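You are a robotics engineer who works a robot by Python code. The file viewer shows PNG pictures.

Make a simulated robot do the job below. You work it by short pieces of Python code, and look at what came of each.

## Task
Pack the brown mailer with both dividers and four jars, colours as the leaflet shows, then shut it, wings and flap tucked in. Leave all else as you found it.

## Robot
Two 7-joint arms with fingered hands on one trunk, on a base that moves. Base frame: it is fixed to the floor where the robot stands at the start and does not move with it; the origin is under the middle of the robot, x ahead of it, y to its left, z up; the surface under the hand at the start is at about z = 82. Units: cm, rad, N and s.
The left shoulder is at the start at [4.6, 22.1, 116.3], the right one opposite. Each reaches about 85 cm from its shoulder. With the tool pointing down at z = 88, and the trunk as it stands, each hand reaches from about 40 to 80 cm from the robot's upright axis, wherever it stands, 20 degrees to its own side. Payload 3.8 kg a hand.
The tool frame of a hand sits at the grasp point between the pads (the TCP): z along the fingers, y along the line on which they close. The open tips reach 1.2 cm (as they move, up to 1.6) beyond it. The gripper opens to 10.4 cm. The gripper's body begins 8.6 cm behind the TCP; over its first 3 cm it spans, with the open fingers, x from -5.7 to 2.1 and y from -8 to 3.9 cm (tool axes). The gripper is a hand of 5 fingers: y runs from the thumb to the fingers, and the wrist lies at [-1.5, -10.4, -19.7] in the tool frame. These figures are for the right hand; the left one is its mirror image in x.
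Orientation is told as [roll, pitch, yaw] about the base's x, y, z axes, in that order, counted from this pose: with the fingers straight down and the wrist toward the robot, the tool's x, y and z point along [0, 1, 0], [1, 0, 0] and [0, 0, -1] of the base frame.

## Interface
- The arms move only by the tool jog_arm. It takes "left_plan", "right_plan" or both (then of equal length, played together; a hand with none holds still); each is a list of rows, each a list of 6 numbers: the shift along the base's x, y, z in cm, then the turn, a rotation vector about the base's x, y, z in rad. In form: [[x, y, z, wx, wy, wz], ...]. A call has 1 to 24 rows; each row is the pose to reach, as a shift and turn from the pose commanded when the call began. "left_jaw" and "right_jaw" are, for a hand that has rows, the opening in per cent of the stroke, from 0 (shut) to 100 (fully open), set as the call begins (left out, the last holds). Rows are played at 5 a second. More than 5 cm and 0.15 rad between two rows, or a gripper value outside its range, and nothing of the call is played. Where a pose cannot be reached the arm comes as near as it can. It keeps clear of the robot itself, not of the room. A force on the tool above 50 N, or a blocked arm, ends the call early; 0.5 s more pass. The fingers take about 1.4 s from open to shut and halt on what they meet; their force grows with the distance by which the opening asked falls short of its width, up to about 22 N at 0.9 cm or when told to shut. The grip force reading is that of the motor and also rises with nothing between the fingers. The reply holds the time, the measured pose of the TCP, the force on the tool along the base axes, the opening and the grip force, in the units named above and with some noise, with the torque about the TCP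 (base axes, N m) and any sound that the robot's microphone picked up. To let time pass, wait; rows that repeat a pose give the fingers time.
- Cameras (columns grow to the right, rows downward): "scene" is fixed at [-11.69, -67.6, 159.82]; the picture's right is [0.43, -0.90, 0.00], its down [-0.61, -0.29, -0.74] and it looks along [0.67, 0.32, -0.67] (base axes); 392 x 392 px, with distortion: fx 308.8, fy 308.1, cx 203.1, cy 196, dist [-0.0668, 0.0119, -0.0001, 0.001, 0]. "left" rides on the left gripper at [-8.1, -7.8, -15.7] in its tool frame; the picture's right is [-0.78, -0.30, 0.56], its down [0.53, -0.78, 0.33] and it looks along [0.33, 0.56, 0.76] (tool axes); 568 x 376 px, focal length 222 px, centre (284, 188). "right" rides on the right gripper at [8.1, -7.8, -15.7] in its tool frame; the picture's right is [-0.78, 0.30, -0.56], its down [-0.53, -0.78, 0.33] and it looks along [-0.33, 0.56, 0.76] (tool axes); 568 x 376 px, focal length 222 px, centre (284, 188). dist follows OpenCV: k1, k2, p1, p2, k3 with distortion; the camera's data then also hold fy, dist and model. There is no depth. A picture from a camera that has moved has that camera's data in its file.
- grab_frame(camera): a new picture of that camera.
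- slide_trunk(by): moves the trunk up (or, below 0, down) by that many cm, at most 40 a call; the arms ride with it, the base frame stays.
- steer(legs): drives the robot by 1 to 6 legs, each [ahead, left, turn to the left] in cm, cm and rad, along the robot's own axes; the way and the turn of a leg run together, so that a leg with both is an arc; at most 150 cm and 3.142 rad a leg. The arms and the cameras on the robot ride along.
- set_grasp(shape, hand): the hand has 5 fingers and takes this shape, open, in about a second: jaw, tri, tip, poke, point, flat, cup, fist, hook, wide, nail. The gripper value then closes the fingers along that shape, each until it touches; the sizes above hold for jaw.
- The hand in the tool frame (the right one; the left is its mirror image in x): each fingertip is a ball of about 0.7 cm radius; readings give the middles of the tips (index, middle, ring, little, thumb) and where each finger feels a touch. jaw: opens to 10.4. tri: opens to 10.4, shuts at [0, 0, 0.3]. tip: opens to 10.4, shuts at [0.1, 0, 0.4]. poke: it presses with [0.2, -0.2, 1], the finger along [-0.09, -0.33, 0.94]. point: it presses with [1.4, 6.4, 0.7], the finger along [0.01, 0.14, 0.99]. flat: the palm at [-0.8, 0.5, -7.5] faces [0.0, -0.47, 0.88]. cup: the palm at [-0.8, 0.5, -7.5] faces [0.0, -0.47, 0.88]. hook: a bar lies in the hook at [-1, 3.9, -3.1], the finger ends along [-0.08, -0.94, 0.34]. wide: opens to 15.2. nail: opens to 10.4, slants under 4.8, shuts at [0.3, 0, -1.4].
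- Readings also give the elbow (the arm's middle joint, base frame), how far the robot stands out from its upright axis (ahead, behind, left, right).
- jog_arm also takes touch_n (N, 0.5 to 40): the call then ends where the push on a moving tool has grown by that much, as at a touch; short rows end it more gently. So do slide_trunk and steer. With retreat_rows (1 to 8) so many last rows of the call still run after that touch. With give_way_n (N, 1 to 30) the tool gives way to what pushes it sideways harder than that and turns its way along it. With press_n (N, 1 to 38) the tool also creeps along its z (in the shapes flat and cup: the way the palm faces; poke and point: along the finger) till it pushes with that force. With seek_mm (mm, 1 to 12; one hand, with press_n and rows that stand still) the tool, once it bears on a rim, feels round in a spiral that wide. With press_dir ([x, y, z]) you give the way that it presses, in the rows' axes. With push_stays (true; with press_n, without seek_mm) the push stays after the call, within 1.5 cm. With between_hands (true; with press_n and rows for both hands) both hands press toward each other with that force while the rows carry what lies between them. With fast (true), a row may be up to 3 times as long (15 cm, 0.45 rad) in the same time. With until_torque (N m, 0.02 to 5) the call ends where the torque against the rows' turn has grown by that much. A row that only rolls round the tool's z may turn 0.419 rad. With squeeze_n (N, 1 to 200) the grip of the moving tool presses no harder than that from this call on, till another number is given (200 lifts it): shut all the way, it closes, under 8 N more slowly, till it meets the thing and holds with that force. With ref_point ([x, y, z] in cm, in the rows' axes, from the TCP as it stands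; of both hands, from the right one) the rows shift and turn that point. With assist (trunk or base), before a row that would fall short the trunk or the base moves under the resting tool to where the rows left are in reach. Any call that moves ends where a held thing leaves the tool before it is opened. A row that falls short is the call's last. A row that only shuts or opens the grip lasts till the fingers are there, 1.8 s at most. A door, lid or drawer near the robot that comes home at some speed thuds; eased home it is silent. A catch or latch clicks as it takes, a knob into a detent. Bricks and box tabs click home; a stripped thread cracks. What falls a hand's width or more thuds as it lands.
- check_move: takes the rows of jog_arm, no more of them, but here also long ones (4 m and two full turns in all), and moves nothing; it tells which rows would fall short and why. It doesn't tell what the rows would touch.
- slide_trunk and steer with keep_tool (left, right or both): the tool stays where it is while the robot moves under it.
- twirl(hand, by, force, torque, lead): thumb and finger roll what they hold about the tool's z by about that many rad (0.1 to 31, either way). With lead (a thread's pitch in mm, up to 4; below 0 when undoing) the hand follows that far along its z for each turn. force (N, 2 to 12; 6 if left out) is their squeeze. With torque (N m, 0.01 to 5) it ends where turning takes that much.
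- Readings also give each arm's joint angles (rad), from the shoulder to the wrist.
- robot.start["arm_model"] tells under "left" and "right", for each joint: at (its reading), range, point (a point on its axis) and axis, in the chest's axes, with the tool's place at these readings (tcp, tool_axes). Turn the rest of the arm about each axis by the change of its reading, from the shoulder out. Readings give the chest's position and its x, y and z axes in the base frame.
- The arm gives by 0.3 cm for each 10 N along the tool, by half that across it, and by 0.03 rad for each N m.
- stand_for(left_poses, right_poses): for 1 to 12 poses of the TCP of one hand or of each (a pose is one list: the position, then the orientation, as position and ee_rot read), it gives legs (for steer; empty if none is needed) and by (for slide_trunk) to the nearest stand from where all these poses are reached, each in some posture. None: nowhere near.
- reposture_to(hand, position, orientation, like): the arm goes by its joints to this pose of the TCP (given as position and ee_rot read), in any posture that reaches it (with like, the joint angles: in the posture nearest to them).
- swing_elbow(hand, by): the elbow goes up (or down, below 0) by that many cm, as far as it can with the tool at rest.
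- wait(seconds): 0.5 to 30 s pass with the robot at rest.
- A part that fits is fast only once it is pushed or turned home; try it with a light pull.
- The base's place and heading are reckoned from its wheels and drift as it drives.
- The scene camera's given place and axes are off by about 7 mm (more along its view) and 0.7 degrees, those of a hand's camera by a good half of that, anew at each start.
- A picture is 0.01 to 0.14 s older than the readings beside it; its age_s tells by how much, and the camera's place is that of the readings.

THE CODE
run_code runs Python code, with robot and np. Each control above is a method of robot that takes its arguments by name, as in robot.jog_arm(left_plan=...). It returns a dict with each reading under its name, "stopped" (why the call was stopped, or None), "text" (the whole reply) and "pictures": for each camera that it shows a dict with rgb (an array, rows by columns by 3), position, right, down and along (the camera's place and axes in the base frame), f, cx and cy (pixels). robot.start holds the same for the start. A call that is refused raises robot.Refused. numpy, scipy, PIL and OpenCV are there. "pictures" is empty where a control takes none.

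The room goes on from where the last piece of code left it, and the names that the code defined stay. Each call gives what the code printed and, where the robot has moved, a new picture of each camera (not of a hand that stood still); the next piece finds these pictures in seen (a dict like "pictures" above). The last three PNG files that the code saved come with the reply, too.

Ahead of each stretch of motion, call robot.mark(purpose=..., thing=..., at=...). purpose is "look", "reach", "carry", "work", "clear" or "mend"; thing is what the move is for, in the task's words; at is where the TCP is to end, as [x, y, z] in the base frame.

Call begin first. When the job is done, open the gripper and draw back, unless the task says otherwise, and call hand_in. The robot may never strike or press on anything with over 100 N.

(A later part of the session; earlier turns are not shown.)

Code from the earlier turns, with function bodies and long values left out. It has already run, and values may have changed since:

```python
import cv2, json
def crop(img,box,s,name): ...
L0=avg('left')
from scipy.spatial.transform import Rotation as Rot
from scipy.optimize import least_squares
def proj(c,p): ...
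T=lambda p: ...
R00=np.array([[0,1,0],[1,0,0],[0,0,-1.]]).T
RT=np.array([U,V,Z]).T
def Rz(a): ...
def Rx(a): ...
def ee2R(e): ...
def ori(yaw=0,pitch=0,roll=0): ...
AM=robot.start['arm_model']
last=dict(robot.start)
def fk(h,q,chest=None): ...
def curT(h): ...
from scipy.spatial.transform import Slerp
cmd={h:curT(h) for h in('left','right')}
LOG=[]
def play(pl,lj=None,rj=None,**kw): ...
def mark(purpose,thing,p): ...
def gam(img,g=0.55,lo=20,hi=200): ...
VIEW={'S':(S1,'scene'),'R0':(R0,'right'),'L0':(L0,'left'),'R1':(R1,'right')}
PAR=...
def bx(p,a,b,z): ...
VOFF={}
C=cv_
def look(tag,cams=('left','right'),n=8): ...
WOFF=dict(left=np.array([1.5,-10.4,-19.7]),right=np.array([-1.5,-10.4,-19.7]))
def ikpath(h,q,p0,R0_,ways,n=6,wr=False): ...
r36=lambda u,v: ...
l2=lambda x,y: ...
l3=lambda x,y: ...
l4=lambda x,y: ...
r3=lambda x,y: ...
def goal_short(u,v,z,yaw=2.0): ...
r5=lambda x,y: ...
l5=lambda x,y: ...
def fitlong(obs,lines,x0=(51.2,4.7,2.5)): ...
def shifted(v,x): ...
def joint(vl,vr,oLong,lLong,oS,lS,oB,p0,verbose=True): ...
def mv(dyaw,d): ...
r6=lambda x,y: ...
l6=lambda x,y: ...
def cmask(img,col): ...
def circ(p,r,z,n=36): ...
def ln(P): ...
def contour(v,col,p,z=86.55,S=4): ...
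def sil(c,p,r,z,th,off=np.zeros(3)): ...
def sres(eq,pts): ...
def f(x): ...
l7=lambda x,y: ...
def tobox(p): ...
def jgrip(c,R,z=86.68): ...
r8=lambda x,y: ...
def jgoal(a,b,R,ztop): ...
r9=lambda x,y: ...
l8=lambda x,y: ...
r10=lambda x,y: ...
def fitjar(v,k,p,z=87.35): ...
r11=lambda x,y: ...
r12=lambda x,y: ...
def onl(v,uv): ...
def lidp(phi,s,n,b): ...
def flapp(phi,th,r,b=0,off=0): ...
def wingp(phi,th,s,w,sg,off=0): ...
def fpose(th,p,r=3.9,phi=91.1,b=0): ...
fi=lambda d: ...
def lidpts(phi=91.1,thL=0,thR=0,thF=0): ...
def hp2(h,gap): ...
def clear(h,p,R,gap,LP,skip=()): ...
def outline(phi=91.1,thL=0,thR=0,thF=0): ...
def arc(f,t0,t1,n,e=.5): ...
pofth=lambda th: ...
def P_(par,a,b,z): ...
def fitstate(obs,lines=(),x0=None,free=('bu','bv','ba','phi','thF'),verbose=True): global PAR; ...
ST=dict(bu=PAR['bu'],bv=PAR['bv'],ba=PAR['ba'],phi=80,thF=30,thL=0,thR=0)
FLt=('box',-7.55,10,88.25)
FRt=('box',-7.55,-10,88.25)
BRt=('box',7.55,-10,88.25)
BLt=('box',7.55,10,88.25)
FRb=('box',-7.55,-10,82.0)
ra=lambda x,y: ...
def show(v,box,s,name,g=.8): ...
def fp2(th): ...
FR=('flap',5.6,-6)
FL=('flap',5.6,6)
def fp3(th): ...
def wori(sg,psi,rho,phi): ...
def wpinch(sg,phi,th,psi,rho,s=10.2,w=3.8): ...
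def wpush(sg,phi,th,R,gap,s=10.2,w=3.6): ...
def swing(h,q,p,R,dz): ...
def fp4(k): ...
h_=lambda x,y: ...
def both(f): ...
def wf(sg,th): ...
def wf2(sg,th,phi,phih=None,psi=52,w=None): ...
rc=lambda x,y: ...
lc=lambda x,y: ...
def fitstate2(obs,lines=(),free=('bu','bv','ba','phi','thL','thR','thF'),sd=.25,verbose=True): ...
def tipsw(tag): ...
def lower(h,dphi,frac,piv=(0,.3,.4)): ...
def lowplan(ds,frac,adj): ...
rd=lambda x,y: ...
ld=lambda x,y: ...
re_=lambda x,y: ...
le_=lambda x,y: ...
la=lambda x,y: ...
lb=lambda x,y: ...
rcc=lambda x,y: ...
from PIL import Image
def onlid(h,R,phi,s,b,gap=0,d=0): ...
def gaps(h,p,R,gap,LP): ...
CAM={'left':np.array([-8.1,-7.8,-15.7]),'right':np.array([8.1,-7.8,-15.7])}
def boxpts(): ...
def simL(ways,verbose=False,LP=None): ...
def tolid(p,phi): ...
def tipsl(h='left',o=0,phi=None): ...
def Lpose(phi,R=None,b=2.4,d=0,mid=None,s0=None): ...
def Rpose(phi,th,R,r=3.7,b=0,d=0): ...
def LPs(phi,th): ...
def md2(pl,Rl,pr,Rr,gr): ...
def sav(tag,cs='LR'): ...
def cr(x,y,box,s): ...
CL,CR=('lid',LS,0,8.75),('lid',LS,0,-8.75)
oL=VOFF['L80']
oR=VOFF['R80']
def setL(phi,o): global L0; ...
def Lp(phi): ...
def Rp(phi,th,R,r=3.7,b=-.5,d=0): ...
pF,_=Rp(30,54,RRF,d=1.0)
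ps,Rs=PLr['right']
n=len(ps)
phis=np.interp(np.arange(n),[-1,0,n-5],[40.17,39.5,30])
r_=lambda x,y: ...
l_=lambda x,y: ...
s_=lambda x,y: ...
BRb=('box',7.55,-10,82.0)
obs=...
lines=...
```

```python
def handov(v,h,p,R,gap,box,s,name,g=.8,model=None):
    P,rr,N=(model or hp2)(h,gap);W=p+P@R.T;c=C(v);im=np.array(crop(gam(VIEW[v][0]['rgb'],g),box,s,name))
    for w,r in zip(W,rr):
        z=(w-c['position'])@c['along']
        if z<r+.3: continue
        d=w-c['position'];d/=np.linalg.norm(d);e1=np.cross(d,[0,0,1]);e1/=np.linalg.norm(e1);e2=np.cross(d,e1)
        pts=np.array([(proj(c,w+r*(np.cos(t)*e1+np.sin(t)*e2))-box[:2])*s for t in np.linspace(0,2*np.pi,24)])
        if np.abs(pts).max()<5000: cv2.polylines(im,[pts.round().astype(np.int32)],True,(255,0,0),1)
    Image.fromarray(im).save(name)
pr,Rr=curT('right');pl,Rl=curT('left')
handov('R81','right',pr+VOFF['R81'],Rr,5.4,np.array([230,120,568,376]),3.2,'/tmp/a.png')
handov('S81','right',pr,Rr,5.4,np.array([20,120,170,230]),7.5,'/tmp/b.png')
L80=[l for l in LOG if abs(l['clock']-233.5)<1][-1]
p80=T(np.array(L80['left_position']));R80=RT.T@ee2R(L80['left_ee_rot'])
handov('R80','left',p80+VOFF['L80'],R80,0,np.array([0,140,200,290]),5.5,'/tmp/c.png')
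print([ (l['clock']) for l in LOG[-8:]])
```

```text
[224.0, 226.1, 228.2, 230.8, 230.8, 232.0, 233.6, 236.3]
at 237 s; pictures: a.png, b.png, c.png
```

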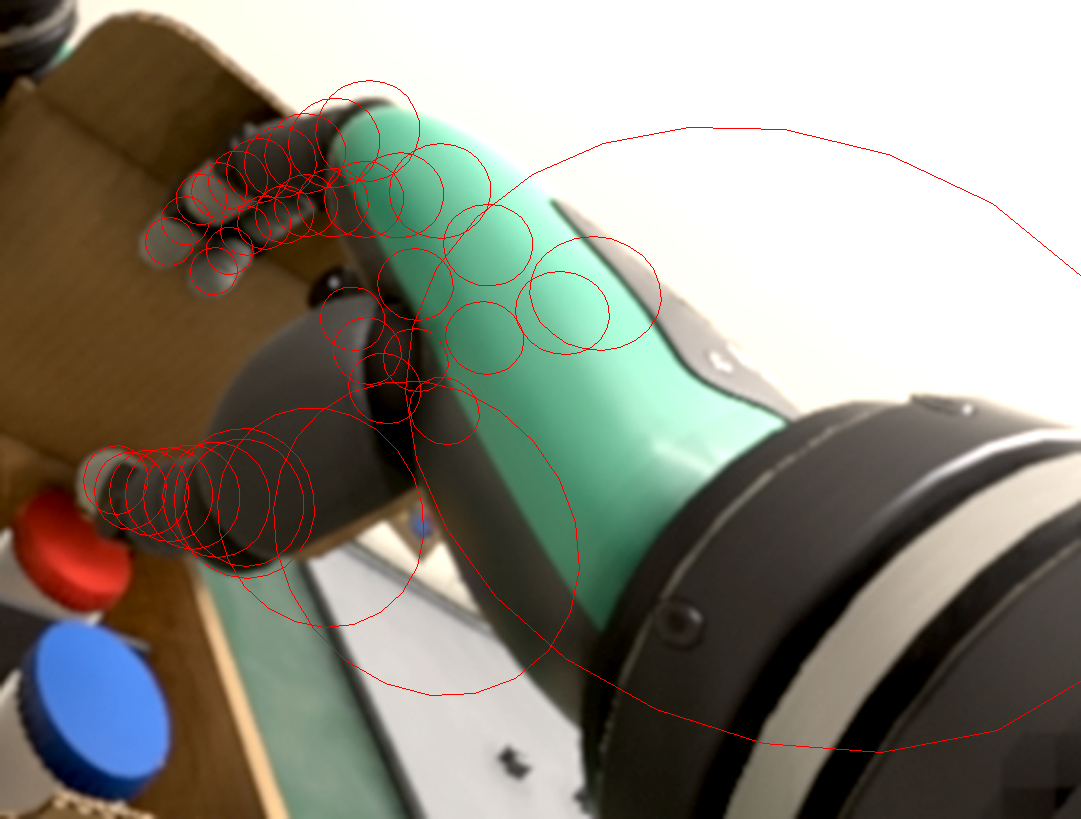

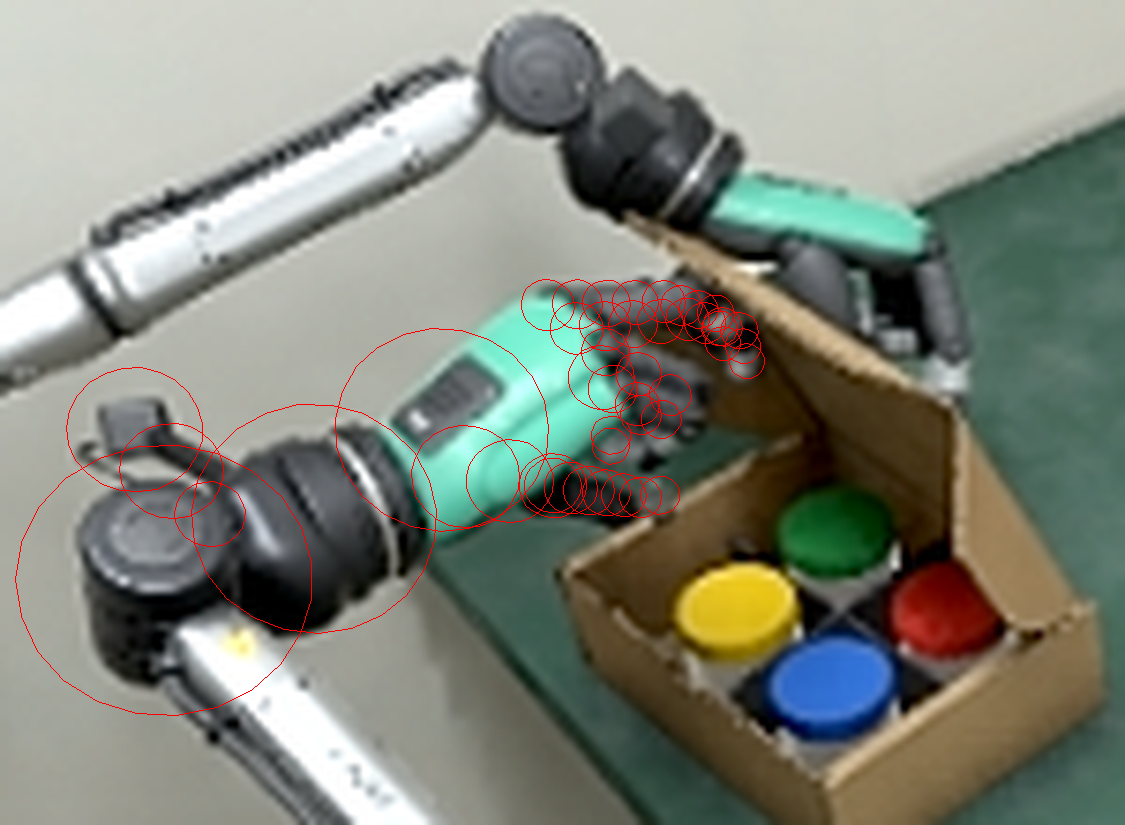

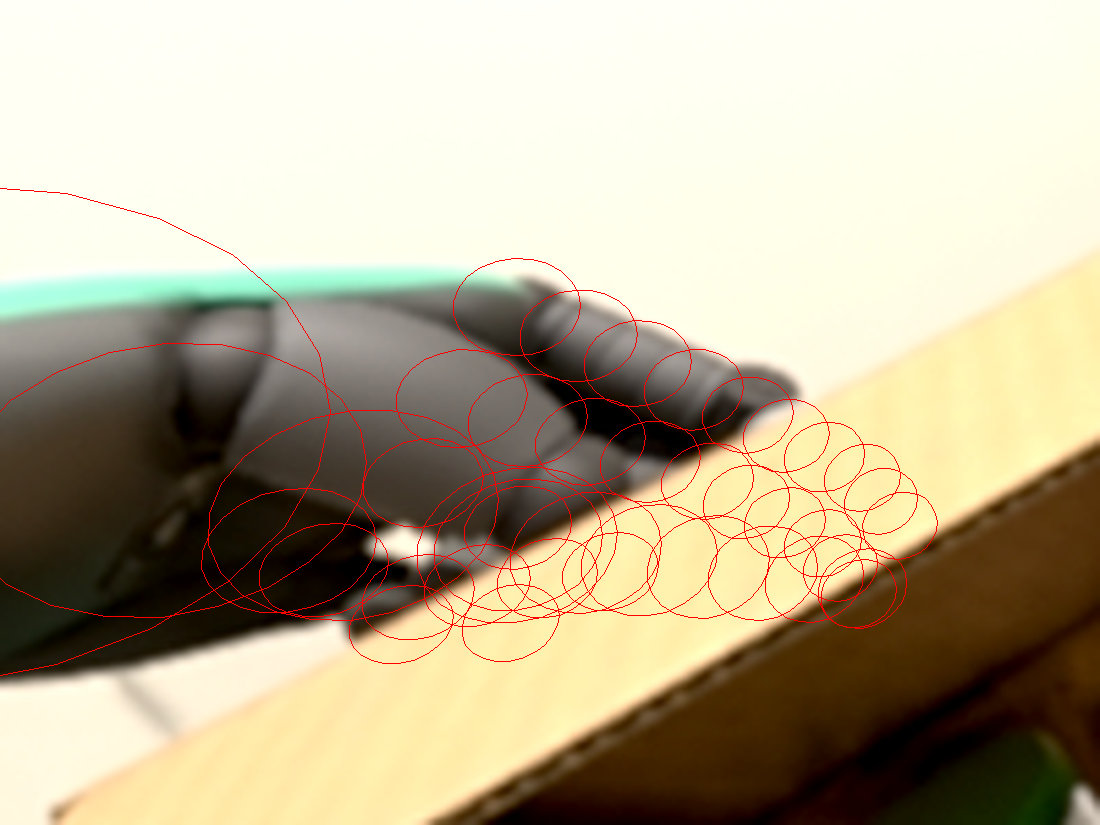

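```python
import linecache
ks=sorted([k for k in linecache.cache if k.startswith('code')],key=lambda k:int(k[4:]))
print(ks[-40:])
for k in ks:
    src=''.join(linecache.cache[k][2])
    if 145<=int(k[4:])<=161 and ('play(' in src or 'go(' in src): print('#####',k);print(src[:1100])
for l in LOG[-20:-6]:
    s='%.1f '%l['clock']
    for h in('left','right'):
        R=RT.T@ee2R(l[h+'_ee_rot']);s+=f"{h[0]} {T(np.array(l[h+'_position'])).round(1)} {np.degrees(Rot.from_matrix(R@R00.T).as_euler('xyz')).round(0)} F{T(np.array(l[h+'_force'])).round(1)} g{l[h+'_finger_gap']} {l[h+'_grip_force']} | "
    print(s)
```

```text
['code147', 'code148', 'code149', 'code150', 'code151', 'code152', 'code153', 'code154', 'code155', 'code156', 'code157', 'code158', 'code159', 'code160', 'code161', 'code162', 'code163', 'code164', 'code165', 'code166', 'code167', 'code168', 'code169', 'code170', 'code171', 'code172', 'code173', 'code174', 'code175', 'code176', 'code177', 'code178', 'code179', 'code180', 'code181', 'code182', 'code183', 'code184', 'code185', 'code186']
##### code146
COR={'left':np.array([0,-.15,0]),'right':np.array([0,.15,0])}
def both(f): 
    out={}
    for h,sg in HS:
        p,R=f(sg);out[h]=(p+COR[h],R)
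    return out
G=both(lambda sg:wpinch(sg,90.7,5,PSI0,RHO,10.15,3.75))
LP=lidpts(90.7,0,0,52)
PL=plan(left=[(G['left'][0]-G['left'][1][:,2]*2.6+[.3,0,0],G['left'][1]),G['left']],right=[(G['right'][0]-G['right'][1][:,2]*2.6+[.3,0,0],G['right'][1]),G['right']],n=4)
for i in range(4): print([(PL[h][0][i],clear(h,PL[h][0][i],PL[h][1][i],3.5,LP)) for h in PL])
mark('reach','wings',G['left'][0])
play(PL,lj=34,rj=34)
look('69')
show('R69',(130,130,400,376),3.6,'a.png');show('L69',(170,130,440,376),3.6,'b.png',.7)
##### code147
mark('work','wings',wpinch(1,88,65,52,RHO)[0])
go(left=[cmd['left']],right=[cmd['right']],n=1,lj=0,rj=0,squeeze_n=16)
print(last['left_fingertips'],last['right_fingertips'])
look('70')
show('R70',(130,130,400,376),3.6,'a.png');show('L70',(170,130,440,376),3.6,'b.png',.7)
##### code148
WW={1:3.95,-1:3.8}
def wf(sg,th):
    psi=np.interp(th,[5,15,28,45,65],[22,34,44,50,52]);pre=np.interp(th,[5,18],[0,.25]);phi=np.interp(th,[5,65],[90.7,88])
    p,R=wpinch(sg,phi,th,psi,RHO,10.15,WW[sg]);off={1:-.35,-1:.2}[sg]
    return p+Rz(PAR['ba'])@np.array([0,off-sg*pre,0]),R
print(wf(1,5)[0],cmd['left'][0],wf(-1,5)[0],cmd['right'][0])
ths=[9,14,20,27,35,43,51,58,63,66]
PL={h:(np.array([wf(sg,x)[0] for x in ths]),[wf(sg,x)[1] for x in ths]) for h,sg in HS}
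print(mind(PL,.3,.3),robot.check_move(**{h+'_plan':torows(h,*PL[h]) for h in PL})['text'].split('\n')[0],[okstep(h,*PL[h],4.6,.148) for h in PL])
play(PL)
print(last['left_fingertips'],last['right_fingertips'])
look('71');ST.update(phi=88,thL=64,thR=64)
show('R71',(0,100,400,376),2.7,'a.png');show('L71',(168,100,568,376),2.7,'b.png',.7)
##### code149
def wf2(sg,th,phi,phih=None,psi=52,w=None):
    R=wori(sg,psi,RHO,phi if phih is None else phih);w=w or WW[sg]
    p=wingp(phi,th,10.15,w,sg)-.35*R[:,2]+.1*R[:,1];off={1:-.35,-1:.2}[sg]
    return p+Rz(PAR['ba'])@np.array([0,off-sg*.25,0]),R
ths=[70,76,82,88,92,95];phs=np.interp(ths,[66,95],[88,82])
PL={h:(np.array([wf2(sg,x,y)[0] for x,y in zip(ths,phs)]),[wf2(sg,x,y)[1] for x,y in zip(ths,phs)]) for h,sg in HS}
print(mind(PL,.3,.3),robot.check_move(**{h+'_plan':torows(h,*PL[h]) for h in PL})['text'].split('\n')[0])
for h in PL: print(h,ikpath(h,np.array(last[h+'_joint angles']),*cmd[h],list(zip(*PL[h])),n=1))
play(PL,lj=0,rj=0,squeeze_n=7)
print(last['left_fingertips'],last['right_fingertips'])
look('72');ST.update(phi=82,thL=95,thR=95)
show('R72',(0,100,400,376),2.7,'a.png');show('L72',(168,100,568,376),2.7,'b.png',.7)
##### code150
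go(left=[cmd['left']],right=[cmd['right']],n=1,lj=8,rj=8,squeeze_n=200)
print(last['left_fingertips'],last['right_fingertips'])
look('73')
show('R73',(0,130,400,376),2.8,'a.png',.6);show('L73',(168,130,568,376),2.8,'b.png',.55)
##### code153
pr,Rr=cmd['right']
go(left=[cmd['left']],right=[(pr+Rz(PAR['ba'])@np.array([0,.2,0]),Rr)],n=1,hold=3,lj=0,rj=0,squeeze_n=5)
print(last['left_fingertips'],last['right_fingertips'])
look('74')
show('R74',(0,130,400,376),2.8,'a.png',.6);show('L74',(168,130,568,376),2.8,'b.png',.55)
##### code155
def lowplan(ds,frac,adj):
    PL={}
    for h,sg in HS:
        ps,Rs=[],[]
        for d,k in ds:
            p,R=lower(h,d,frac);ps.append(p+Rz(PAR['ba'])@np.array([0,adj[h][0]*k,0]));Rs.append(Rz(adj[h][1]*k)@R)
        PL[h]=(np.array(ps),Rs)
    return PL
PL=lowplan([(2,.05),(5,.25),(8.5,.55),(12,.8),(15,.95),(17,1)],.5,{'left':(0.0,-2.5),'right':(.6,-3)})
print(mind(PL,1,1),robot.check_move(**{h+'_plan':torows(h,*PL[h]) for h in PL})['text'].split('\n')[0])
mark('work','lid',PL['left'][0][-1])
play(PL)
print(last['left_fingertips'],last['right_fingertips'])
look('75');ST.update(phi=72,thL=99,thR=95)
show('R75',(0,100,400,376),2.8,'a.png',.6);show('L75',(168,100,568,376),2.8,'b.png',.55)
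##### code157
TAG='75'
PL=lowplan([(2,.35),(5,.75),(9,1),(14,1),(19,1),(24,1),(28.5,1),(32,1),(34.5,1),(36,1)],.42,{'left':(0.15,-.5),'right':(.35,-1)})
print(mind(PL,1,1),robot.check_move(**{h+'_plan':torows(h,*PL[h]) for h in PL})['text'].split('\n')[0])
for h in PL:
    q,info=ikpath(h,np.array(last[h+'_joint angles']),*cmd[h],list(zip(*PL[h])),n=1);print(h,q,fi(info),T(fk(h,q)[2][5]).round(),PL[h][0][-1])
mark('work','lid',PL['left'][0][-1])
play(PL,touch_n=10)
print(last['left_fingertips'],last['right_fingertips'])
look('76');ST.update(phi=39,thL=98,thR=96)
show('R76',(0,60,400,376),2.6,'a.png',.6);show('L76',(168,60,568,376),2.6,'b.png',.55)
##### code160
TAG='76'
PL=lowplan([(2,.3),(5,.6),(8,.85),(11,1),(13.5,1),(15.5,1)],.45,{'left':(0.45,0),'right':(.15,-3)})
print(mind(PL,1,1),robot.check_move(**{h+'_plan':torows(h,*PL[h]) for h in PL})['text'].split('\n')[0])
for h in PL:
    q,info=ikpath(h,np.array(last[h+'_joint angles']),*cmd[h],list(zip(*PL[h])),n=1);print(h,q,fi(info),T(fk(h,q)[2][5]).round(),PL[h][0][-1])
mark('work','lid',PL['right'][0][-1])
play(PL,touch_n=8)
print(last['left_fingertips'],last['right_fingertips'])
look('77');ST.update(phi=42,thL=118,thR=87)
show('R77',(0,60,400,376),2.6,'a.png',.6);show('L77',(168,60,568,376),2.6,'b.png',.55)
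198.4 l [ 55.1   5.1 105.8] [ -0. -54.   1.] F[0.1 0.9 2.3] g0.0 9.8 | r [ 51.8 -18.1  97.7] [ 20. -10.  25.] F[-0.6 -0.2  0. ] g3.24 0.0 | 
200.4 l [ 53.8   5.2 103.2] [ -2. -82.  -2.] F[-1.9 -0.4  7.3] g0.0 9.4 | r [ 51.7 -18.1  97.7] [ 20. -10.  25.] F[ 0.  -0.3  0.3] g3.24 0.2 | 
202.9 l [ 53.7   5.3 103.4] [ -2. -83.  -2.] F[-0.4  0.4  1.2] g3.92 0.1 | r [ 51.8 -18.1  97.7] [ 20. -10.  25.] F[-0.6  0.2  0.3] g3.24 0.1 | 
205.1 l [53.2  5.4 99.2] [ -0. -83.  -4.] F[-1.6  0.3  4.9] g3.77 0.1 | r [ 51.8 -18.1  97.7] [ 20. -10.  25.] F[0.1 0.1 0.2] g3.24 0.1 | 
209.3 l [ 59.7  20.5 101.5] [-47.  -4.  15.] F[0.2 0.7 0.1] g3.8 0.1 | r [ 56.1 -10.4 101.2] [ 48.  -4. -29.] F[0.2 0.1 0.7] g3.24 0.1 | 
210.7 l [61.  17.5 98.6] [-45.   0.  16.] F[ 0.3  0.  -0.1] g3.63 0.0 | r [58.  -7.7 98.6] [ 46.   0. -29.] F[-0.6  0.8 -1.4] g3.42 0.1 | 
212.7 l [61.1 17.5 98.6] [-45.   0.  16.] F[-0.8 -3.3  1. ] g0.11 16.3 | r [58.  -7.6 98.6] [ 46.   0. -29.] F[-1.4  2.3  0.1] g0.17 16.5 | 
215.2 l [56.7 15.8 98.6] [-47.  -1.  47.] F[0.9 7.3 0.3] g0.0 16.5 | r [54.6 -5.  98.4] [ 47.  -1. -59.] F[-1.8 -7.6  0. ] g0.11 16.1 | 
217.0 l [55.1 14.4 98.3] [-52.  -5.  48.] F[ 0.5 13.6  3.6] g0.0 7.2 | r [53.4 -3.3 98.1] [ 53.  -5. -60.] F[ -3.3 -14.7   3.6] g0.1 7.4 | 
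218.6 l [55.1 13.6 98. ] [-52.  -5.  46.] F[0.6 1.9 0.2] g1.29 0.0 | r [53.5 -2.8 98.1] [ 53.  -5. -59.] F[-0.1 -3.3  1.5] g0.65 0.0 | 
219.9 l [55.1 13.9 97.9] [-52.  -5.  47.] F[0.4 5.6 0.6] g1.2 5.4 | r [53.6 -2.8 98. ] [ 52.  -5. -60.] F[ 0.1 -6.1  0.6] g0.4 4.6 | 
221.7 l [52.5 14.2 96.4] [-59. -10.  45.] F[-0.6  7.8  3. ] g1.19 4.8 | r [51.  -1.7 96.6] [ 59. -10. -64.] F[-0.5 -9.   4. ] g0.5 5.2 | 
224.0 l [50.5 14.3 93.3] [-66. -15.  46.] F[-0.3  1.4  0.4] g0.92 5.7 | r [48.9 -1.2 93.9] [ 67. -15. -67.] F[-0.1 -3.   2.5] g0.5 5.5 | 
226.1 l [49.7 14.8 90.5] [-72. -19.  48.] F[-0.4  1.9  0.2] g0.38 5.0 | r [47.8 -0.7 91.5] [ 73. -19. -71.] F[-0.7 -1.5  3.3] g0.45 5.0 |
at 237 s; pictures: none, as the robot has not moved
```

```python
for l in LOG[-22:]:
    print(l['clock'],l['left_finger_gap'],np.round(np.linalg.norm(l['left_force']),1),l.get('left_touch'))
def hp2(h,gap):
    g=gap/2+.72;m=1 if h=='right' else -1;P=[];N=[]
    def seg(nm,a,b,n):
        for t_ in np.linspace(0,1,n): P.append(np.array(a)*(1-t_)+np.array(b)*t_);N.append(nm)
    dy=.7+.9*max(0,1-gap/10.4);py=3.55+.48*g
    for x,x2 in((.88,1.4),(-.87,-.8)):
        seg('tip',(x,g,.37,.72),(x,g,.37,.72),1);seg('fing',(x,g+dy*.5,-.15,.72),(x,g+dy,-.8,.75),2);seg('fing',(x,g+dy,-.8,.75),(x,py,-3.5,.95),4);seg('fing',(x,py,-3.5,.95),(x2,2.7,-8,1),5)
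    gt=g+.12;my=-3.1-.38*gt
    seg('ttip',(-.1,-gt,.36,.74),(-.1,-gt,.36,.74),1);seg('thumb',(-.1,-gt-.3,-.7,.85),(.1,my,-4.2,1.2),5);seg('thumb',(.1,my,-4.2,1.3),(1.1,-1.8,-8.6,1.7),4)
    seg('ring',(-2.7,2.5,-7.8,.9),(-2.7,1.9,-3.4,.9),3);seg('ring',(-2.7,1.9,-3.4,.9),(-2.5,-.7,-4.2,.75),3);seg('ring',(-2.5,-.7,-5.6,.75),(-2.5,-.7,-5.6,.75),1);seg('ring',(-4.6,1.7,-8.3,.9),(-4,1.2,-4.6,.8),3);seg('ring',(-4,1.2,-4.6,.8),(-3.6,-.8,-6,.7),2)
    for p in[(-4.6,2,-9,1.2),(-1.5,-2.2,-11.3,3.5),(-1.5,-7,-15.3,4.0),(-1.5,-10.4,-19.7,4.6)]: P.append(np.array(p));N.append('body')
    seg('cam',(8.7,-8.8,-17.1,2.2),(2,-9,-17,1.2),3)
    P=np.array(P,float);P[:,0]*=m;return P[:,:3],P[:,3],np.array(N)
RB=Rz(PAR['ba']);BOXP=boxpts()
def LPs(phi,thF,thL=88,thR=88):
    L_=lidpts(phi,thL,thR,thF);L_['box']=BOXP;return L_
def lidax(phi):
    o=lidp(phi,0,0,0);return lidp(phi,1,0,0)-o,lidp(phi,0,-1,0)-o,lidp(phi,0,0,1)-o
def Pori(phi,al,tilt):
    s_,no,b_=lidax(phi);al,tilt=np.radians([al,tilt])
    y=np.cos(al)*no+np.sin(al)*b_;z0=-np.sin(al)*no+np.cos(al)*b_;z=np.cos(tilt)*z0-np.sin(tilt)*s_
    return np.array([np.cross(y,z),y,z]).T
eul=lambda R:np.degrees(Rot.from_matrix(R@R00.T).as_euler('xyz')).round(0)
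def tips(h,gap):
    P,rr,N=hp2(h,gap);return P[N=='tip'][0],P[N=='tip'][1],P[N=='ttip'][0]
qL=np.array(last['left_joint angles']);qR=np.array(last['right_joint angles']);pL,RL=cmd['left'];pR,RR=cmd['right']
for al,tilt,gap in[(33,40,4.4),(40,40,5.4),(40,25,5.4),(40,55,5.4),(45,40,5.4),(30,30,4)]:
    I,M,TH=tips('right',gap);out=[];ways=[]
    for phi,th in((68,53),(68,97),(52,97),(35,90)):
        R=Pori(phi,al,tilt);p=wingp(phi,th,10.5,3.6,-1,.9)-R@TH;ways.append((p,R))
        out.append(clear('right',p,R,gap,LPs(phi,50,th,th),skip=('tip','ttip')))
        if (phi,th)==(68,97): print(al,tilt,gap,'idx',tolid(p+R@I,phi).round(1),'mid',tolid(p+R@M,phi).round(1),eul(R))
    q,info=ikpath('right',qR,pR,RR,[(bx(PAR,-9,-10,99),Slerp([0,1],Rot.from_matrix([RR,ways[0][1]]))(.5).as_matrix())]+ways[:1]);q2,info2=ikpath('right',q,*ways[0],ways[1:])
    print('    ',out,q.round(2),q2.round(2),fi(info),fi(info2))
```

```text
194.8 2.79 0.7 None
196.3 0.0 0.9 [[-0.71, -0.04, -1.36], [0.9, -0.2, 0.34], None, None, [0.07, -0.58, 0.38]]
198.4 0.0 2.5 [[-0.77, 0.17, -1.48], [1.01, -0.16, 0.34], None, None, [0.01, -0.49, 0.5]]
200.4 0.0 7.6 [[-0.74, 0.0, 0.52], [0.86, -0.02, 0.36], None, None, [0.04, -0.28, 0.33]]
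202.9 3.92 1.3 [[-0.89, 2.49, -0.59], [0.95, 2.19, 0.06], None, None, None]
205.1 3.77 5.2 [[-0.97, 2.06, 0.71], [0.58, 2.29, 0.98], None, None, None]
209.3 3.8 0.8 None
210.7 3.63 0.3 None
212.7 0.11 3.5 [[-0.69, -0.03, 0.28], [1.04, 0.35, 0.21], None, None, [-0.1, -0.27, 0.32]]
215.2 0.0 7.4 [[-1.39, 0.06, 0.46], [0.85, -0.27, 0.19], None, None, [-0.25, -0.38, 0.17]]
217.0 0.0 14.1 [[-1.1, 0.68, 0.75], None, None, None, [-0.21, -1.08, -0.78]]
218.6 1.29 2.0 [[-1.22, 1.57, 0.81], [0.42, 0.3, 0.87], None, None, None]
219.9 1.2 5.7 [[-1.32, 1.99, 1.14], [0.53, 0.74, 1.1], None, None, [0.26, -0.52, -0.2]]
221.7 1.19 8.4 [[-1.35, 2.13, 1.19], [0.5, 0.65, 1.11], None, None, [0.06, -0.45, -0.05]]
224.0 0.92 1.5 [[-1.27, 1.53, 1.07], None, None, None, None]
226.1 0.38 2.0 [[-1.25, 1.09, 1.16], None, None, None, None]
228.2 0.0 0.8 None
230.8 0.0 1.8 None
230.8 0.0 1.8 None
232.0 0.0 2.1 None
233.6 0.0 4.4 None
236.3 0.0 1.7 None
33 40 4.4 idx [11.2 -1.  -5.4] mid [ 9.9 -1.6 -6.4] [ 38. -18.  41.]
     [(0.7, 'thumb', 'wr'), (0.8, 'thumb', 'wr'), (0.8, 'thumb', 'wr'), (0.8, 'thumb', 'wr')] [ 0.64  0.72 -0.43  1.89  1.26 -0.88  0.34] [ 0.26  0.73 -0.47  2.16  0.69 -0.41  0.2 ] {'err': 2.2, 'tr': 7.4, 'ev': -27.0, 'ez': 91.0, 'j6': 0.86, 'mg': 0.02} {'err': 0.0, 'tr': 2.1, 'ev': -45.0, 'ez': 94.0, 'j6': 0.41, 'mg': 0.35}
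40 40 5.4 idx [11.2 -1.2 -4.2] mid [ 9.9 -2.  -5.1] [ 35. -17.  49.]
     [(0.8, 'thumb', 'wr'), (0.7, 'thumb', 'wr'), (0.7, 'thumb', 'wr'), (0.8, 'thumb', 'wr')] [ 0.7   0.63 -0.42  1.79  1.34 -1.03  0.18] [ 0.33  0.7  -0.47  2.14  0.85 -0.56  0.02] {'err': 2.13, 'tr': 7.7, 'ev': -27.0, 'ez': 91.0, 'j6': 0.96, 'mg': 0.02} {'err': 0.0, 'tr': 2.1, 'ev': -42.0, 'ez': 94.0, 'j6': 0.56, 'mg': 0.38}
40 25 5.4 idx [11.4 -1.4 -4.4] mid [ 9.8 -1.9 -5. ] [ 50. -17.  49.]
     [(0.9, 'thumb', 'wr'), (0.8, 'thumb', 'wr'), (0.8, 'thumb', 'wr'), (0.8, 'thumb', 'wr')] [ 0.69  0.61 -0.39  1.63  1.66 -1.01  0.02] [ 0.36  0.65 -0.4   1.97  1.45 -0.65 -0.4 ] {'err': 2.24, 'tr': 9.0, 'ev': -28.0, 'ez': 91.0, 'j6': 0.79, 'mg': 0.02} {'err': 0.0, 'tr': 1.9, 'ev': -42.0, 'ez': 94.0, 'j6': 0.65, 'mg': 0.54}
40 55 5.4 idx [11.1 -1.1 -4.1] mid [10.1 -2.1 -5.2] [ 20. -17.  49.]
     [(0.5, 'thumb', 'wr'), (0.6, 'thumb', 'wr'), (0.6, 'thumb', 'wr'), (0.6, 'thumb', 'wr')] [ 0.72  0.61 -0.45  1.93  1.   -1.12  0.31] [ 0.3   0.63 -0.54  2.24  0.25 -0.68  0.31] {'err': 1.6, 'tr': 6.6, 'ev': -27.0, 'ez': 91.0, 'j6': 1.12, 'mg': 0.02} {'err': 0.0, 'tr': 2.3, 'ev': -41.0, 'ez': 93.0, 'j6': 0.68, 'mg': 0.27}
45 40 5.4 idx [11.2 -0.8 -3.8] mid [ 9.9 -1.6 -4.6] [ 34. -15.  54.]
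     [(0.8, 'thumb', 'wr'), (0.6, 'fing', 'lid'), (0.6, 'fing', 'lid'), (0.7, 'fing', 'lid')] [ 0.74  0.59 -0.41  1.73  1.37 -1.12  0.09] [ 0.38  0.67 -0.47  2.12  0.91 -0.67 -0.07] {'err': 2.01, 'tr': 7.9, 'ev': -27.0, 'ez': 91.0, 'j6': 1.01, 'mg': 0.02} {'err': 0.0, 'tr': 2.1, 'ev': -41.0, 'ez': 94.0, 'j6': 0.67, 'mg': 0.39}
30 30 4 idx [11.3 -0.9 -6. ] mid [ 9.8 -1.3 -6.8] [ 49. -19.  38.]
     [(0.8, 'thumb', 'wr'), (0.8, 'fing', 'lid'), (0.8, 'fing', 'lid'), (0.9, 'thumb', 'wr')] [ 0.6   0.78 -0.45  1.84  1.52 -0.73  0.25] [ 0.34  0.86 -0.57  2.07  1.29 -0.22 -0.16] {'err': 2.48, 'tr': 8.4, 'ev': -27.0, 'ez': 91.0, 'j6': 0.64, 'mg': 0.02} {'err': 0.0, 'tr': 2.2, 'ev': -46.0, 'ez': 96.0, 'j6': 0.22, 'mg': 0.45}
at 237 s; pictures: none, as the robot has not moved
```

```python
GL=5.4;GR=4.6
IL,ML,THL=tips('left',GL);IR,MR,THR=tips('right',GR)
for o in [(30,10,-40),(30,0,-35),(40,10,-35),(20,5,-35),(40,20,-40),(30,20,-35),(50,10,-30)]:
    R=ori(*o);out=[];ways=[]
    for phi,th in((68,66),(68,97),(52,97),(38,90)):
        p=wingp(phi,th,10.5,3.6,1,.9)-R@THL;ways.append((p,R));out.append(clear('left',p,R,GL,LPs(phi,50,th,th),skip=('ttip',)))
    pre=ways[0][0]+RB@np.array([1.5,3,1])
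    q,info=ikpath('left',qL,pL,RL,[(bx(PAR,8,8,96),Slerp([0,1],Rot.from_matrix([RL,R]))(.3).as_matrix()),(bx(PAR,6,15,98),Slerp([0,1],Rot.from_matrix([RL,R]))(.8).as_matrix()),(pre,R)]+ways)
    print(o,out,q.round(2),fi(info),'wr',(pre+R@WOFF['left']).round(0),'cam',tobox(ways[1][0]+R@CAM['left']).round(0))
print('now',clear('left',pL+VOFF['L81'],RL,0,LPs(69.3,26,68,53)),clear('right',pR+VOFF['R81'],RR,5.4,LPs(69.3,26,68,53)),tobox(pL),tobox(pR))
g,N=gaps('left',pL+VOFF['L81'],RL,0,LPs(69.3,26,68,53));print([(str(n_),round(float(x),1)) for n_,x in zip(N,g) if x<1.2])
```

```text
(30, 10, -40) [(0.2, 'thumb', 'wl'), (0.4, 'thumb', 'wl'), (0.4, 'thumb', 'wl'), (0.4, 'thumb', 'wl')] [ 0.7   0.95 -0.72  1.93  0.81 -0.68  1.13] {'err': 0.0, 'tr': 4.3, 'ev': 32.0, 'ez': 102.0, 'j6': 0.68, 'mg': 0.58} wr [ 34.  29. 111.] cam [ -8.  10. 113.]
(30, 0, -35) [(0.3, 'thumb', 'wl'), (0.4, 'thumb', 'wl'), (0.3, 'thumb', 'wl'), (0.4, 'thumb', 'wl')] [ 0.9   0.93 -0.85  1.86  0.96 -0.89  1.11] {'err': 0.0, 'tr': 3.5, 'ev': 32.0, 'ez': 104.0, 'j6': 0.89, 'mg': 0.66} wr [ 37.  29. 114.] cam [ -5.  10. 114.]
(40, 10, -35) [(0.0, 'thumb', 'wl'), (0.2, 'thumb', 'wl'), (0.2, 'thumb', 'wl'), (0.2, 'thumb', 'wl')] [ 0.73  0.92 -0.76  2.03  0.5  -0.91  1.43] {'err': 0.0, 'tr': 4.9, 'ev': 32.0, 'ez': 102.0, 'j6': 0.89, 'mg': 0.49} wr [ 34.  26. 112.] cam [ -7.   7. 113.]
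(20, 5, -35) [(0.3, 'thumb', 'wl'), (0.4, 'thumb', 'wl'), (0.4, 'thumb', 'wl'), (0.4, 'thumb', 'wl')] [ 0.87  0.92 -0.81  1.81  1.12 -0.79  0.81] {'err': 0.0, 'tr': 3.2, 'ev': 32.0, 'ez': 103.0, 'j6': 0.79, 'mg': 0.7} wr [ 37.  31. 113.] cam [ -6.  10. 114.]
(40, 20, -40) [(-0.1, 'thumb', 'wl'), (0.2, 'thumb', 'wl'), (0.2, 'thumb', 'wl'), (0.2, 'thumb', 'wl')] [ 0.45  0.84 -0.54  2.07  0.28 -0.75  1.38] {'err': 0.0, 'tr': 5.8, 'ev': 31.0, 'ez': 98.0, 'j6': 0.72, 'mg': 0.44} wr [ 31.  25. 109.] cam [-11.   7. 112.]
(30, 20, -35) [(0.0, 'thumb', 'wl'), (0.3, 'thumb', 'wl'), (0.3, 'thumb', 'wl'), (0.2, 'thumb', 'wl')] [ 0.57  0.91 -0.63  2.02  0.51 -0.69  1.17] {'err': 0.0, 'tr': 5.0, 'ev': 32.0, 'ez': 100.0, 'j6': 0.69, 'mg': 0.49} wr [ 32.  27. 110.] cam [-10.   7. 112.]
(50, 10, -30) [(-0.1, 'thumb', 'wl'), (0.1, 'thumb', 'wl'), (-0.0, 'thumb', 'wl'), (-0.0, 'thumb', 'wl')] [ 0.82  0.87 -0.86  2.07  0.33 -1.19  1.62] {'err': 0.0, 'tr': 5.3, 'ev': 31.0, 'ez': 102.0, 'j6': 0.95, 'mg': 0.45} wr [ 34.  22. 113.] cam [ -6.   5. 114.]
now (-1.1, 'thumb', 'lid') (-0.2, 'fing', 'flap') [ 7.15  0.94 92.45] [-3.39  1.99 98.81]
[('tip', 0.9), ('tip', 1.0), ('ttip', -0.4), ('thumb', -0.4), ('thumb', -0.6), ('thumb', -0.8), ('thumb', -0.8), ('thumb', -1.0), ('thumb', -1.1), ('thumb', -0.5), ('thumb', 0.5), ('body', 0.6), ('body', 0.4)]
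at 237 s; pictures: none, as the robot has not moved
```

```python
def sl2(A,B_,t): return Slerp([0,1],Rot.from_matrix([A,B_]))(t).as_matrix()
res=[]
for o in [(40,15,-50),(45,15,-60),(35,20,-50),(45,25,-55),(30,15,-45)]:
  for gl,pt,nm in((5.4,THL,'thumb'),(0.3,tips('left',.3)[0],'index')):
    R=ori(*o);out=[];ways=[]
    for phi,th in((68,66),(68,97),(52,97),(38,90)):
        p=wingp(phi,th,10.5,3.6,1,.9)-R@pt;ways.append((p,R));out.append(clear('left',p,R,gl,LPs(phi,50,th,th),skip=('ttip','tip') if nm=='thumb' else ('tip',))[0:2])
    pre=ways[0][0]+RB@np.array([1,2.5,.5])
    for v in [(15,10,-30),(35,25,-25),(40,35,-25)]:
        q,info=ikpath('left',qL,pL,RL,[(bx(PAR,9,8,96),ori(0,0,-30)),(bx(PAR,7,15,98),ori(*v)),(pre,R)]+ways)
        print(o,nm,v,[x[0] for x in out],q.round(2),fi(info),(pre+R@WOFF['left']).round(0))
```

```text
(40, 15, -50) thumb (15, 10, -30) [0.1, 0.4, 0.4, 0.3] [ 0.41  0.87 -0.49  2.01  0.48 -0.57  1.35] {'err': 0.0, 'tr': 5.9, 'ev': 32.0, 'ez': 98.0, 'j6': 0.57, 'mg': 0.51} [ 31.  28. 107.]
(40, 15, -50) thumb (35, 25, -25) [0.1, 0.4, 0.4, 0.3] [ 0.44  0.9  -0.54  2.01  0.46 -0.55  1.41] {'err': 0.0, 'tr': 6.8, 'ev': 31.0, 'ez': 99.0, 'j6': 0.55, 'mg': 0.51} [ 31.  28. 107.]
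(40, 15, -50) thumb (40, 35, -25) [0.1, 0.4, 0.4, 0.3] [ 0.42  0.88 -0.51  2.01  0.47 -0.56  1.38] {'err': 0.0, 'tr': 7.9, 'ev': 31.0, 'ez': 98.0, 'j6': 0.56, 'mg': 0.51} [ 31.  28. 107.]
(40, 15, -50) index (15, 10, -30) [-0.6, -0.1, -0.0, -0.3] [ 0.22  0.88 -0.41  2.12  0.35 -0.56  1.42] {'err': 0.0, 'tr': 6.6, 'ev': 32.0, 'ez': 97.0, 'j6': 0.56, 'mg': 0.38} [ 27.  26. 105.]
(40, 15, -50) index (35, 25, -25) [-0.6, -0.1, -0.0, -0.3] [ 0.26  0.93 -0.48  2.12  0.3  -0.54  1.53] {'err': 0.0, 'tr': 7.2, 'ev': 31.0, 'ez': 98.0, 'j6': 0.54, 'mg': 0.38} [ 27.  26. 105.]
(40, 15, -50) index (40, 35, -25) [-0.6, -0.1, -0.0, -0.3] [ 0.24  0.91 -0.45  2.12  0.32 -0.54  1.49] {'err': 0.0, 'tr': 8.1, 'ev': 31.0, 'ez': 98.0, 'j6': 0.54, 'mg': 0.38} [ 27.  26. 105.]
(45, 15, -60) thumb (15, 10, -30) [0.1, 0.4, 0.4, 0.4] [ 0.24  0.73 -0.33  1.99  0.47 -0.45  1.31] {'err': 0.0, 'tr': 6.4, 'ev': 32.0, 'ez': 94.0, 'j6': 0.45, 'mg': 0.51} [ 29.  28. 104.]
(45, 15, -60) thumb (35, 25, -25) [0.1, 0.4, 0.4, 0.4] [ 0.28  0.82 -0.42  1.99  0.37 -0.41  1.49] {'err': 0.0, 'tr': 7.2, 'ev': 30.0, 'ez': 96.0, 'j6': 0.41, 'mg': 0.51} [ 29.  28. 104.]
(45, 15, -60) thumb (40, 35, -25) [0.1, 0.4, 0.4, 0.4] [ 0.28  0.82 -0.42  1.99  0.37 -0.41  1.49] {'err': 0.0, 'tr': 8.1, 'ev': 30.0, 'ez': 96.0, 'j6': 0.41, 'mg': 0.51} [ 29.  28. 104.]
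(45, 15, -60) index (15, 10, -30) [-0.4, -0.3, -0.3, -0.5] [ 0.06  0.69 -0.27  2.09  0.36 -0.43  1.33] {'err': 0.0, 'tr': 7.0, 'ev': 32.0, 'ez': 93.0, 'j6': 0.43, 'mg': 0.4} [ 26.  25. 102.]
(45, 15, -60) index (35, 25, -25) [-0.4, -0.3, -0.3, -0.5] [ 0.11  0.8  -0.36  2.09  0.22 -0.4   1.56] {'err': 0.0, 'tr': 7.4, 'ev': 30.0, 'ez': 95.0, 'j6': 0.4, 'mg': 0.4} [ 26.  25. 102.]
(45, 15, -60) index (40, 35, -25) [-0.4, -0.3, -0.3, -0.5] [ 0.11  0.8  -0.36  2.09  0.21 -0.4   1.57] {'err': 0.0, 'tr': 8.3, 'ev': 30.0, 'ez': 95.0, 'j6': 0.4, 'mg': 0.4} [ 26.  25. 102.]
(35, 20, -50) thumb (15, 10, -30) [0.1, 0.4, 0.4, 0.4] [ 0.39  0.87 -0.47  1.97  0.6  -0.45  1.15] {'err': 0.0, 'tr': 5.7, 'ev': 32.0, 'ez': 98.0, 'j6': 0.45, 'mg': 0.54} [ 31.  29. 106.]
(35, 20, -50) thumb (35, 25, -25) [0.1, 0.4, 0.4, 0.4] [ 0.45  0.93 -0.56  1.97  0.53 -0.41  1.28] {'err': 0.0, 'tr': 7.2, 'ev': 32.0, 'ez': 99.0, 'j6': 0.41, 'mg': 0.54} [ 31.  29. 106.]
(35, 20, -50) thumb (40, 35, -25) [0.1, 0.4, 0.4, 0.4] [ 0.45  0.93 -0.56  1.97  0.53 -0.41  1.28] {'err': 0.0, 'tr': 8.6, 'ev': 32.0, 'ez': 98.0, 'j6': 0.41, 'mg': 0.54} [ 31.  29. 106.]
(35, 20, -50) index (15, 10, -30) [-0.8, 0.1, 0.2, -0.1] [ 0.19  0.87 -0.38  2.08  0.49 -0.42  1.19] {'err': 0.0, 'tr': 6.4, 'ev': 32.0, 'ez': 97.0, 'j6': 0.42, 'mg': 0.42} [ 27.  27. 104.]
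(35, 20, -50) index (35, 25, -25) [-0.8, 0.1, 0.2, -0.1] [ 0.25  0.96 -0.48  2.08  0.36 -0.38  1.4 ] {'err': 0.0, 'tr': 7.4, 'ev': 32.0, 'ez': 99.0, 'j6': 0.38, 'mg': 0.42} [ 27.  27. 104.]
(35, 20, -50) index (40, 35, -25) [-0.8, 0.1, 0.2, -0.1] [ 0.25  0.96 -0.48  2.08  0.36 -0.38  1.41] {'err': 0.0, 'tr': 8.5, 'ev': 32.0, 'ez': 98.0, 'j6': 0.38, 'mg': 0.42} [ 27.  27. 104.]
(45, 25, -55) thumb (15, 10, -30) [-0.1, 0.3, 0.3, 0.3] [ 0.17  0.64 -0.28  2.04  0.27 -0.45  1.22] {'err': 0.0, 'tr': 6.7, 'ev': 32.0, 'ez': 92.0, 'j6': 0.45, 'mg': 0.47} [ 29.  26. 104.]
(45, 25, -55) thumb (35, 25, -25) [-0.1, 0.3, 0.3, 0.3] [ 0.23  0.76 -0.38  2.04  0.11 -0.42  1.49] {'err': 0.0, 'tr': 6.9, 'ev': 30.0, 'ez': 95.0, 'j6': 0.42, 'mg': 0.47} [ 29.  26. 104.]
(45, 25, -55) thumb (40, 35, -25) [-0.1, 0.3, 0.3, 0.3] [ 0.23  0.77 -0.39  2.04  0.1  -0.42  1.5 ] {'err': 0.0, 'tr': 7.9, 'ev': 30.0, 'ez': 95.0, 'j6': 0.42, 'mg': 0.47} [ 29.  26. 104.]
(45, 25, -55) index (15, 10, -30) [-0.5, -0.1, -0.1, -0.3] [ 0.01  0.59 -0.24  2.11  0.18 -0.4   1.21] {'err': 0.0, 'tr': 7.2, 'ev': 32.0, 'ez': 91.0, 'j6': 0.4, 'mg': 0.38} [ 26.  24. 101.]
(45, 25, -55) index (35, 25, -25) [-0.5, -0.1, -0.1, -0.3] [ 0.06  0.72 -0.33  2.11 -0.03 -0.39  1.53] {'err': 0.0, 'tr': 7.5, 'ev': 30.0, 'ez': 93.0, 'j6': 0.39, 'mg': 0.38} [ 26.  24. 101.]
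(45, 25, -55) index (40, 35, -25) [-0.5, -0.1, -0.1, -0.3] [ 0.06  0.73 -0.34  2.11 -0.05 -0.39  1.56] {'err': 0.0, 'tr': 8.1, 'ev': 30.0, 'ez': 94.0, 'j6': 0.39, 'mg': 0.38} [ 26.  24. 101.]
(30, 15, -45) thumb (15, 10, -30) [0.2, 0.5, 0.4, 0.4] [ 0.59  0.95 -0.64  1.94  0.79 -0.52  1.09] {'err': 0.0, 'tr': 4.9, 'ev': 32.0, 'ez': 101.0, 'j6': 0.52, 'mg': 0.58} [ 32.  30. 108.]
(30, 15, -45) thumb (35, 25, -25) [0.2, 0.5, 0.4, 0.4] [ 0.6   0.96 -0.66  1.94  0.79 -0.52  1.1 ] {'err': 0.0, 'tr': 7.1, 'ev': 32.0, 'ez': 101.0, 'j6': 0.52, 'mg': 0.58} [ 32.  30. 108.]
(30, 15, -45) thumb (40, 35, -25) [0.2, 0.5, 0.4, 0.4] [ 0.58  0.95 -0.63  1.94  0.8  -0.53  1.08] {'err': 0.0, 'tr': 8.6, 'ev': 32.0, 'ez': 98.0, 'j6': 0.53, 'mg': 0.58} [ 32.  30. 108.]
(30, 15, -45) index (15, 10, -30) [-0.7, 0.3, 0.3, 0.0] [ 0.4   1.03 -0.56  2.06  0.66 -0.48  1.2 ] {'err': 0.0, 'tr': 5.7, 'ev': 32.0, 'ez': 101.0, 'j6': 0.48, 'mg': 0.44} [ 28.  28. 107.]
(30, 15, -45) index (35, 25, -25) [-0.7, 0.3, 0.3, 0.0] [ 0.44  1.05 -0.61  2.06  0.64 -0.46  1.25] {'err': 0.0, 'tr': 7.4, 'ev': 33.0, 'ez': 101.0, 'j6': 0.46, 'mg': 0.44} [ 28.  28. 107.]
(30, 15, -45) index (40, 35, -25) [-0.7, 0.3, 0.3, 0.0] [ 0.42  1.04 -0.59  2.06  0.65 -0.47  1.23] {'err': 0.0, 'tr': 8.6, 'ev': 33.0, 'ez': 98.0, 'j6': 0.47, 'mg': 0.44} [ 28.  28. 107.]
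at 237 s; pictures: none, as the robot has not moved
```

```python
def swing(h,q,by):
    p,R,pts=fk(h,q);z0=pts[3][2];lo,hi=np.array(AM[h]['range']).T
    for t in np.linspace(0,1,7)[1:]:
        q0=q.copy()
        def f(x):
            a,b,P=fk(h,x);return np.r_[a-p,30*Rot.from_matrix(b@R.T).as_rotvec(),(P[3][2]-z0-by*t)*.3,.05*(x-q0)]
        q=least_squares(f,q0,bounds=(lo,hi)).x
    return q
print(T(fk('left',qL)[2][3]))
for by in (0,-3,-5):
  q0=swing('left',qL,by) if by else qL
  print(by,q0.round(2),T(fk('left',q0)[2][3]).round(1))
  for o in [(32,10,-42),(38,12,-48)]:
    R=ori(*o);ways=[(wingp(phi,th,10.5,3.6,1,.9)-R@THL,R) for phi,th in((68,66),(68,97),(52,97),(38,90))]
    pre=ways[0][0]+RB@np.array([1,2.5,.5])
    q,info=ikpath('left',q0,pL,RL,[(bx(PAR,9.5,6,95),ori(0,2,-31)),(bx(PAR,7.5,14.5,97.5),ori(28,12,-34)),(pre,R)]+ways)
    print('   ',o,q.round(2),fi(info))
```

```text
[ 14.37  24.73 104.14]
0 [ 1.18  0.4  -0.9   1.16  1.49 -1.1   0.01] [ 14.4  24.7 104.1]
    (32, 10, -42) [ 0.67  0.95 -0.7   1.94  0.77 -0.66  1.18] {'err': 0.0, 'tr': 4.7, 'ev': 32.0, 'ez': 102.0, 'j6': 0.66, 'mg': 0.57}
    (38, 12, -48) [ 0.52  0.93 -0.59  1.99  0.58 -0.59  1.35] {'err': 0.0, 'tr': 5.3, 'ev': 32.0, 'ez': 100.0, 'j6': 0.59, 'mg': 0.53}
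-3 [ 1.06  0.28 -0.61  1.16  1.25 -1.25 -0.02] [ 14.9  21.8 101.1]
    (32, 10, -42) [ 0.42  0.64 -0.31  1.94  0.75 -0.89  0.85] {'err': 0.0, 'tr': 4.2, 'ev': 27.0, 'ez': 94.0, 'j6': 0.89, 'mg': 0.57}
    (38, 12, -48) [ 0.31  0.59 -0.25  1.99  0.66 -0.79  0.93] {'err': 0.0, 'tr': 4.6, 'ev': 26.0, 'ez': 93.0, 'j6': 0.79, 'mg': 0.53}
-5 [ 0.98  0.13 -0.36  1.16  1.02 -1.39 -0.08] [15.7 18.2 99.1]
    (32, 10, -42) [ 0.35  0.29 -0.07  1.94  0.65 -1.1   0.56] {'err': 0.0, 'tr': 3.8, 'ev': 21.0, 'ez': 89.0, 'j6': 1.1, 'mg': 0.54}
    (38, 12, -48) [ 0.26  0.24 -0.03  1.99  0.62 -0.98  0.6 ] {'err': 0.0, 'tr': 4.1, 'ev': 21.0, 'ez': 88.0, 'j6': 0.98, 'mg': 0.53}
at 237 s; pictures: none, as the robot has not moved
```

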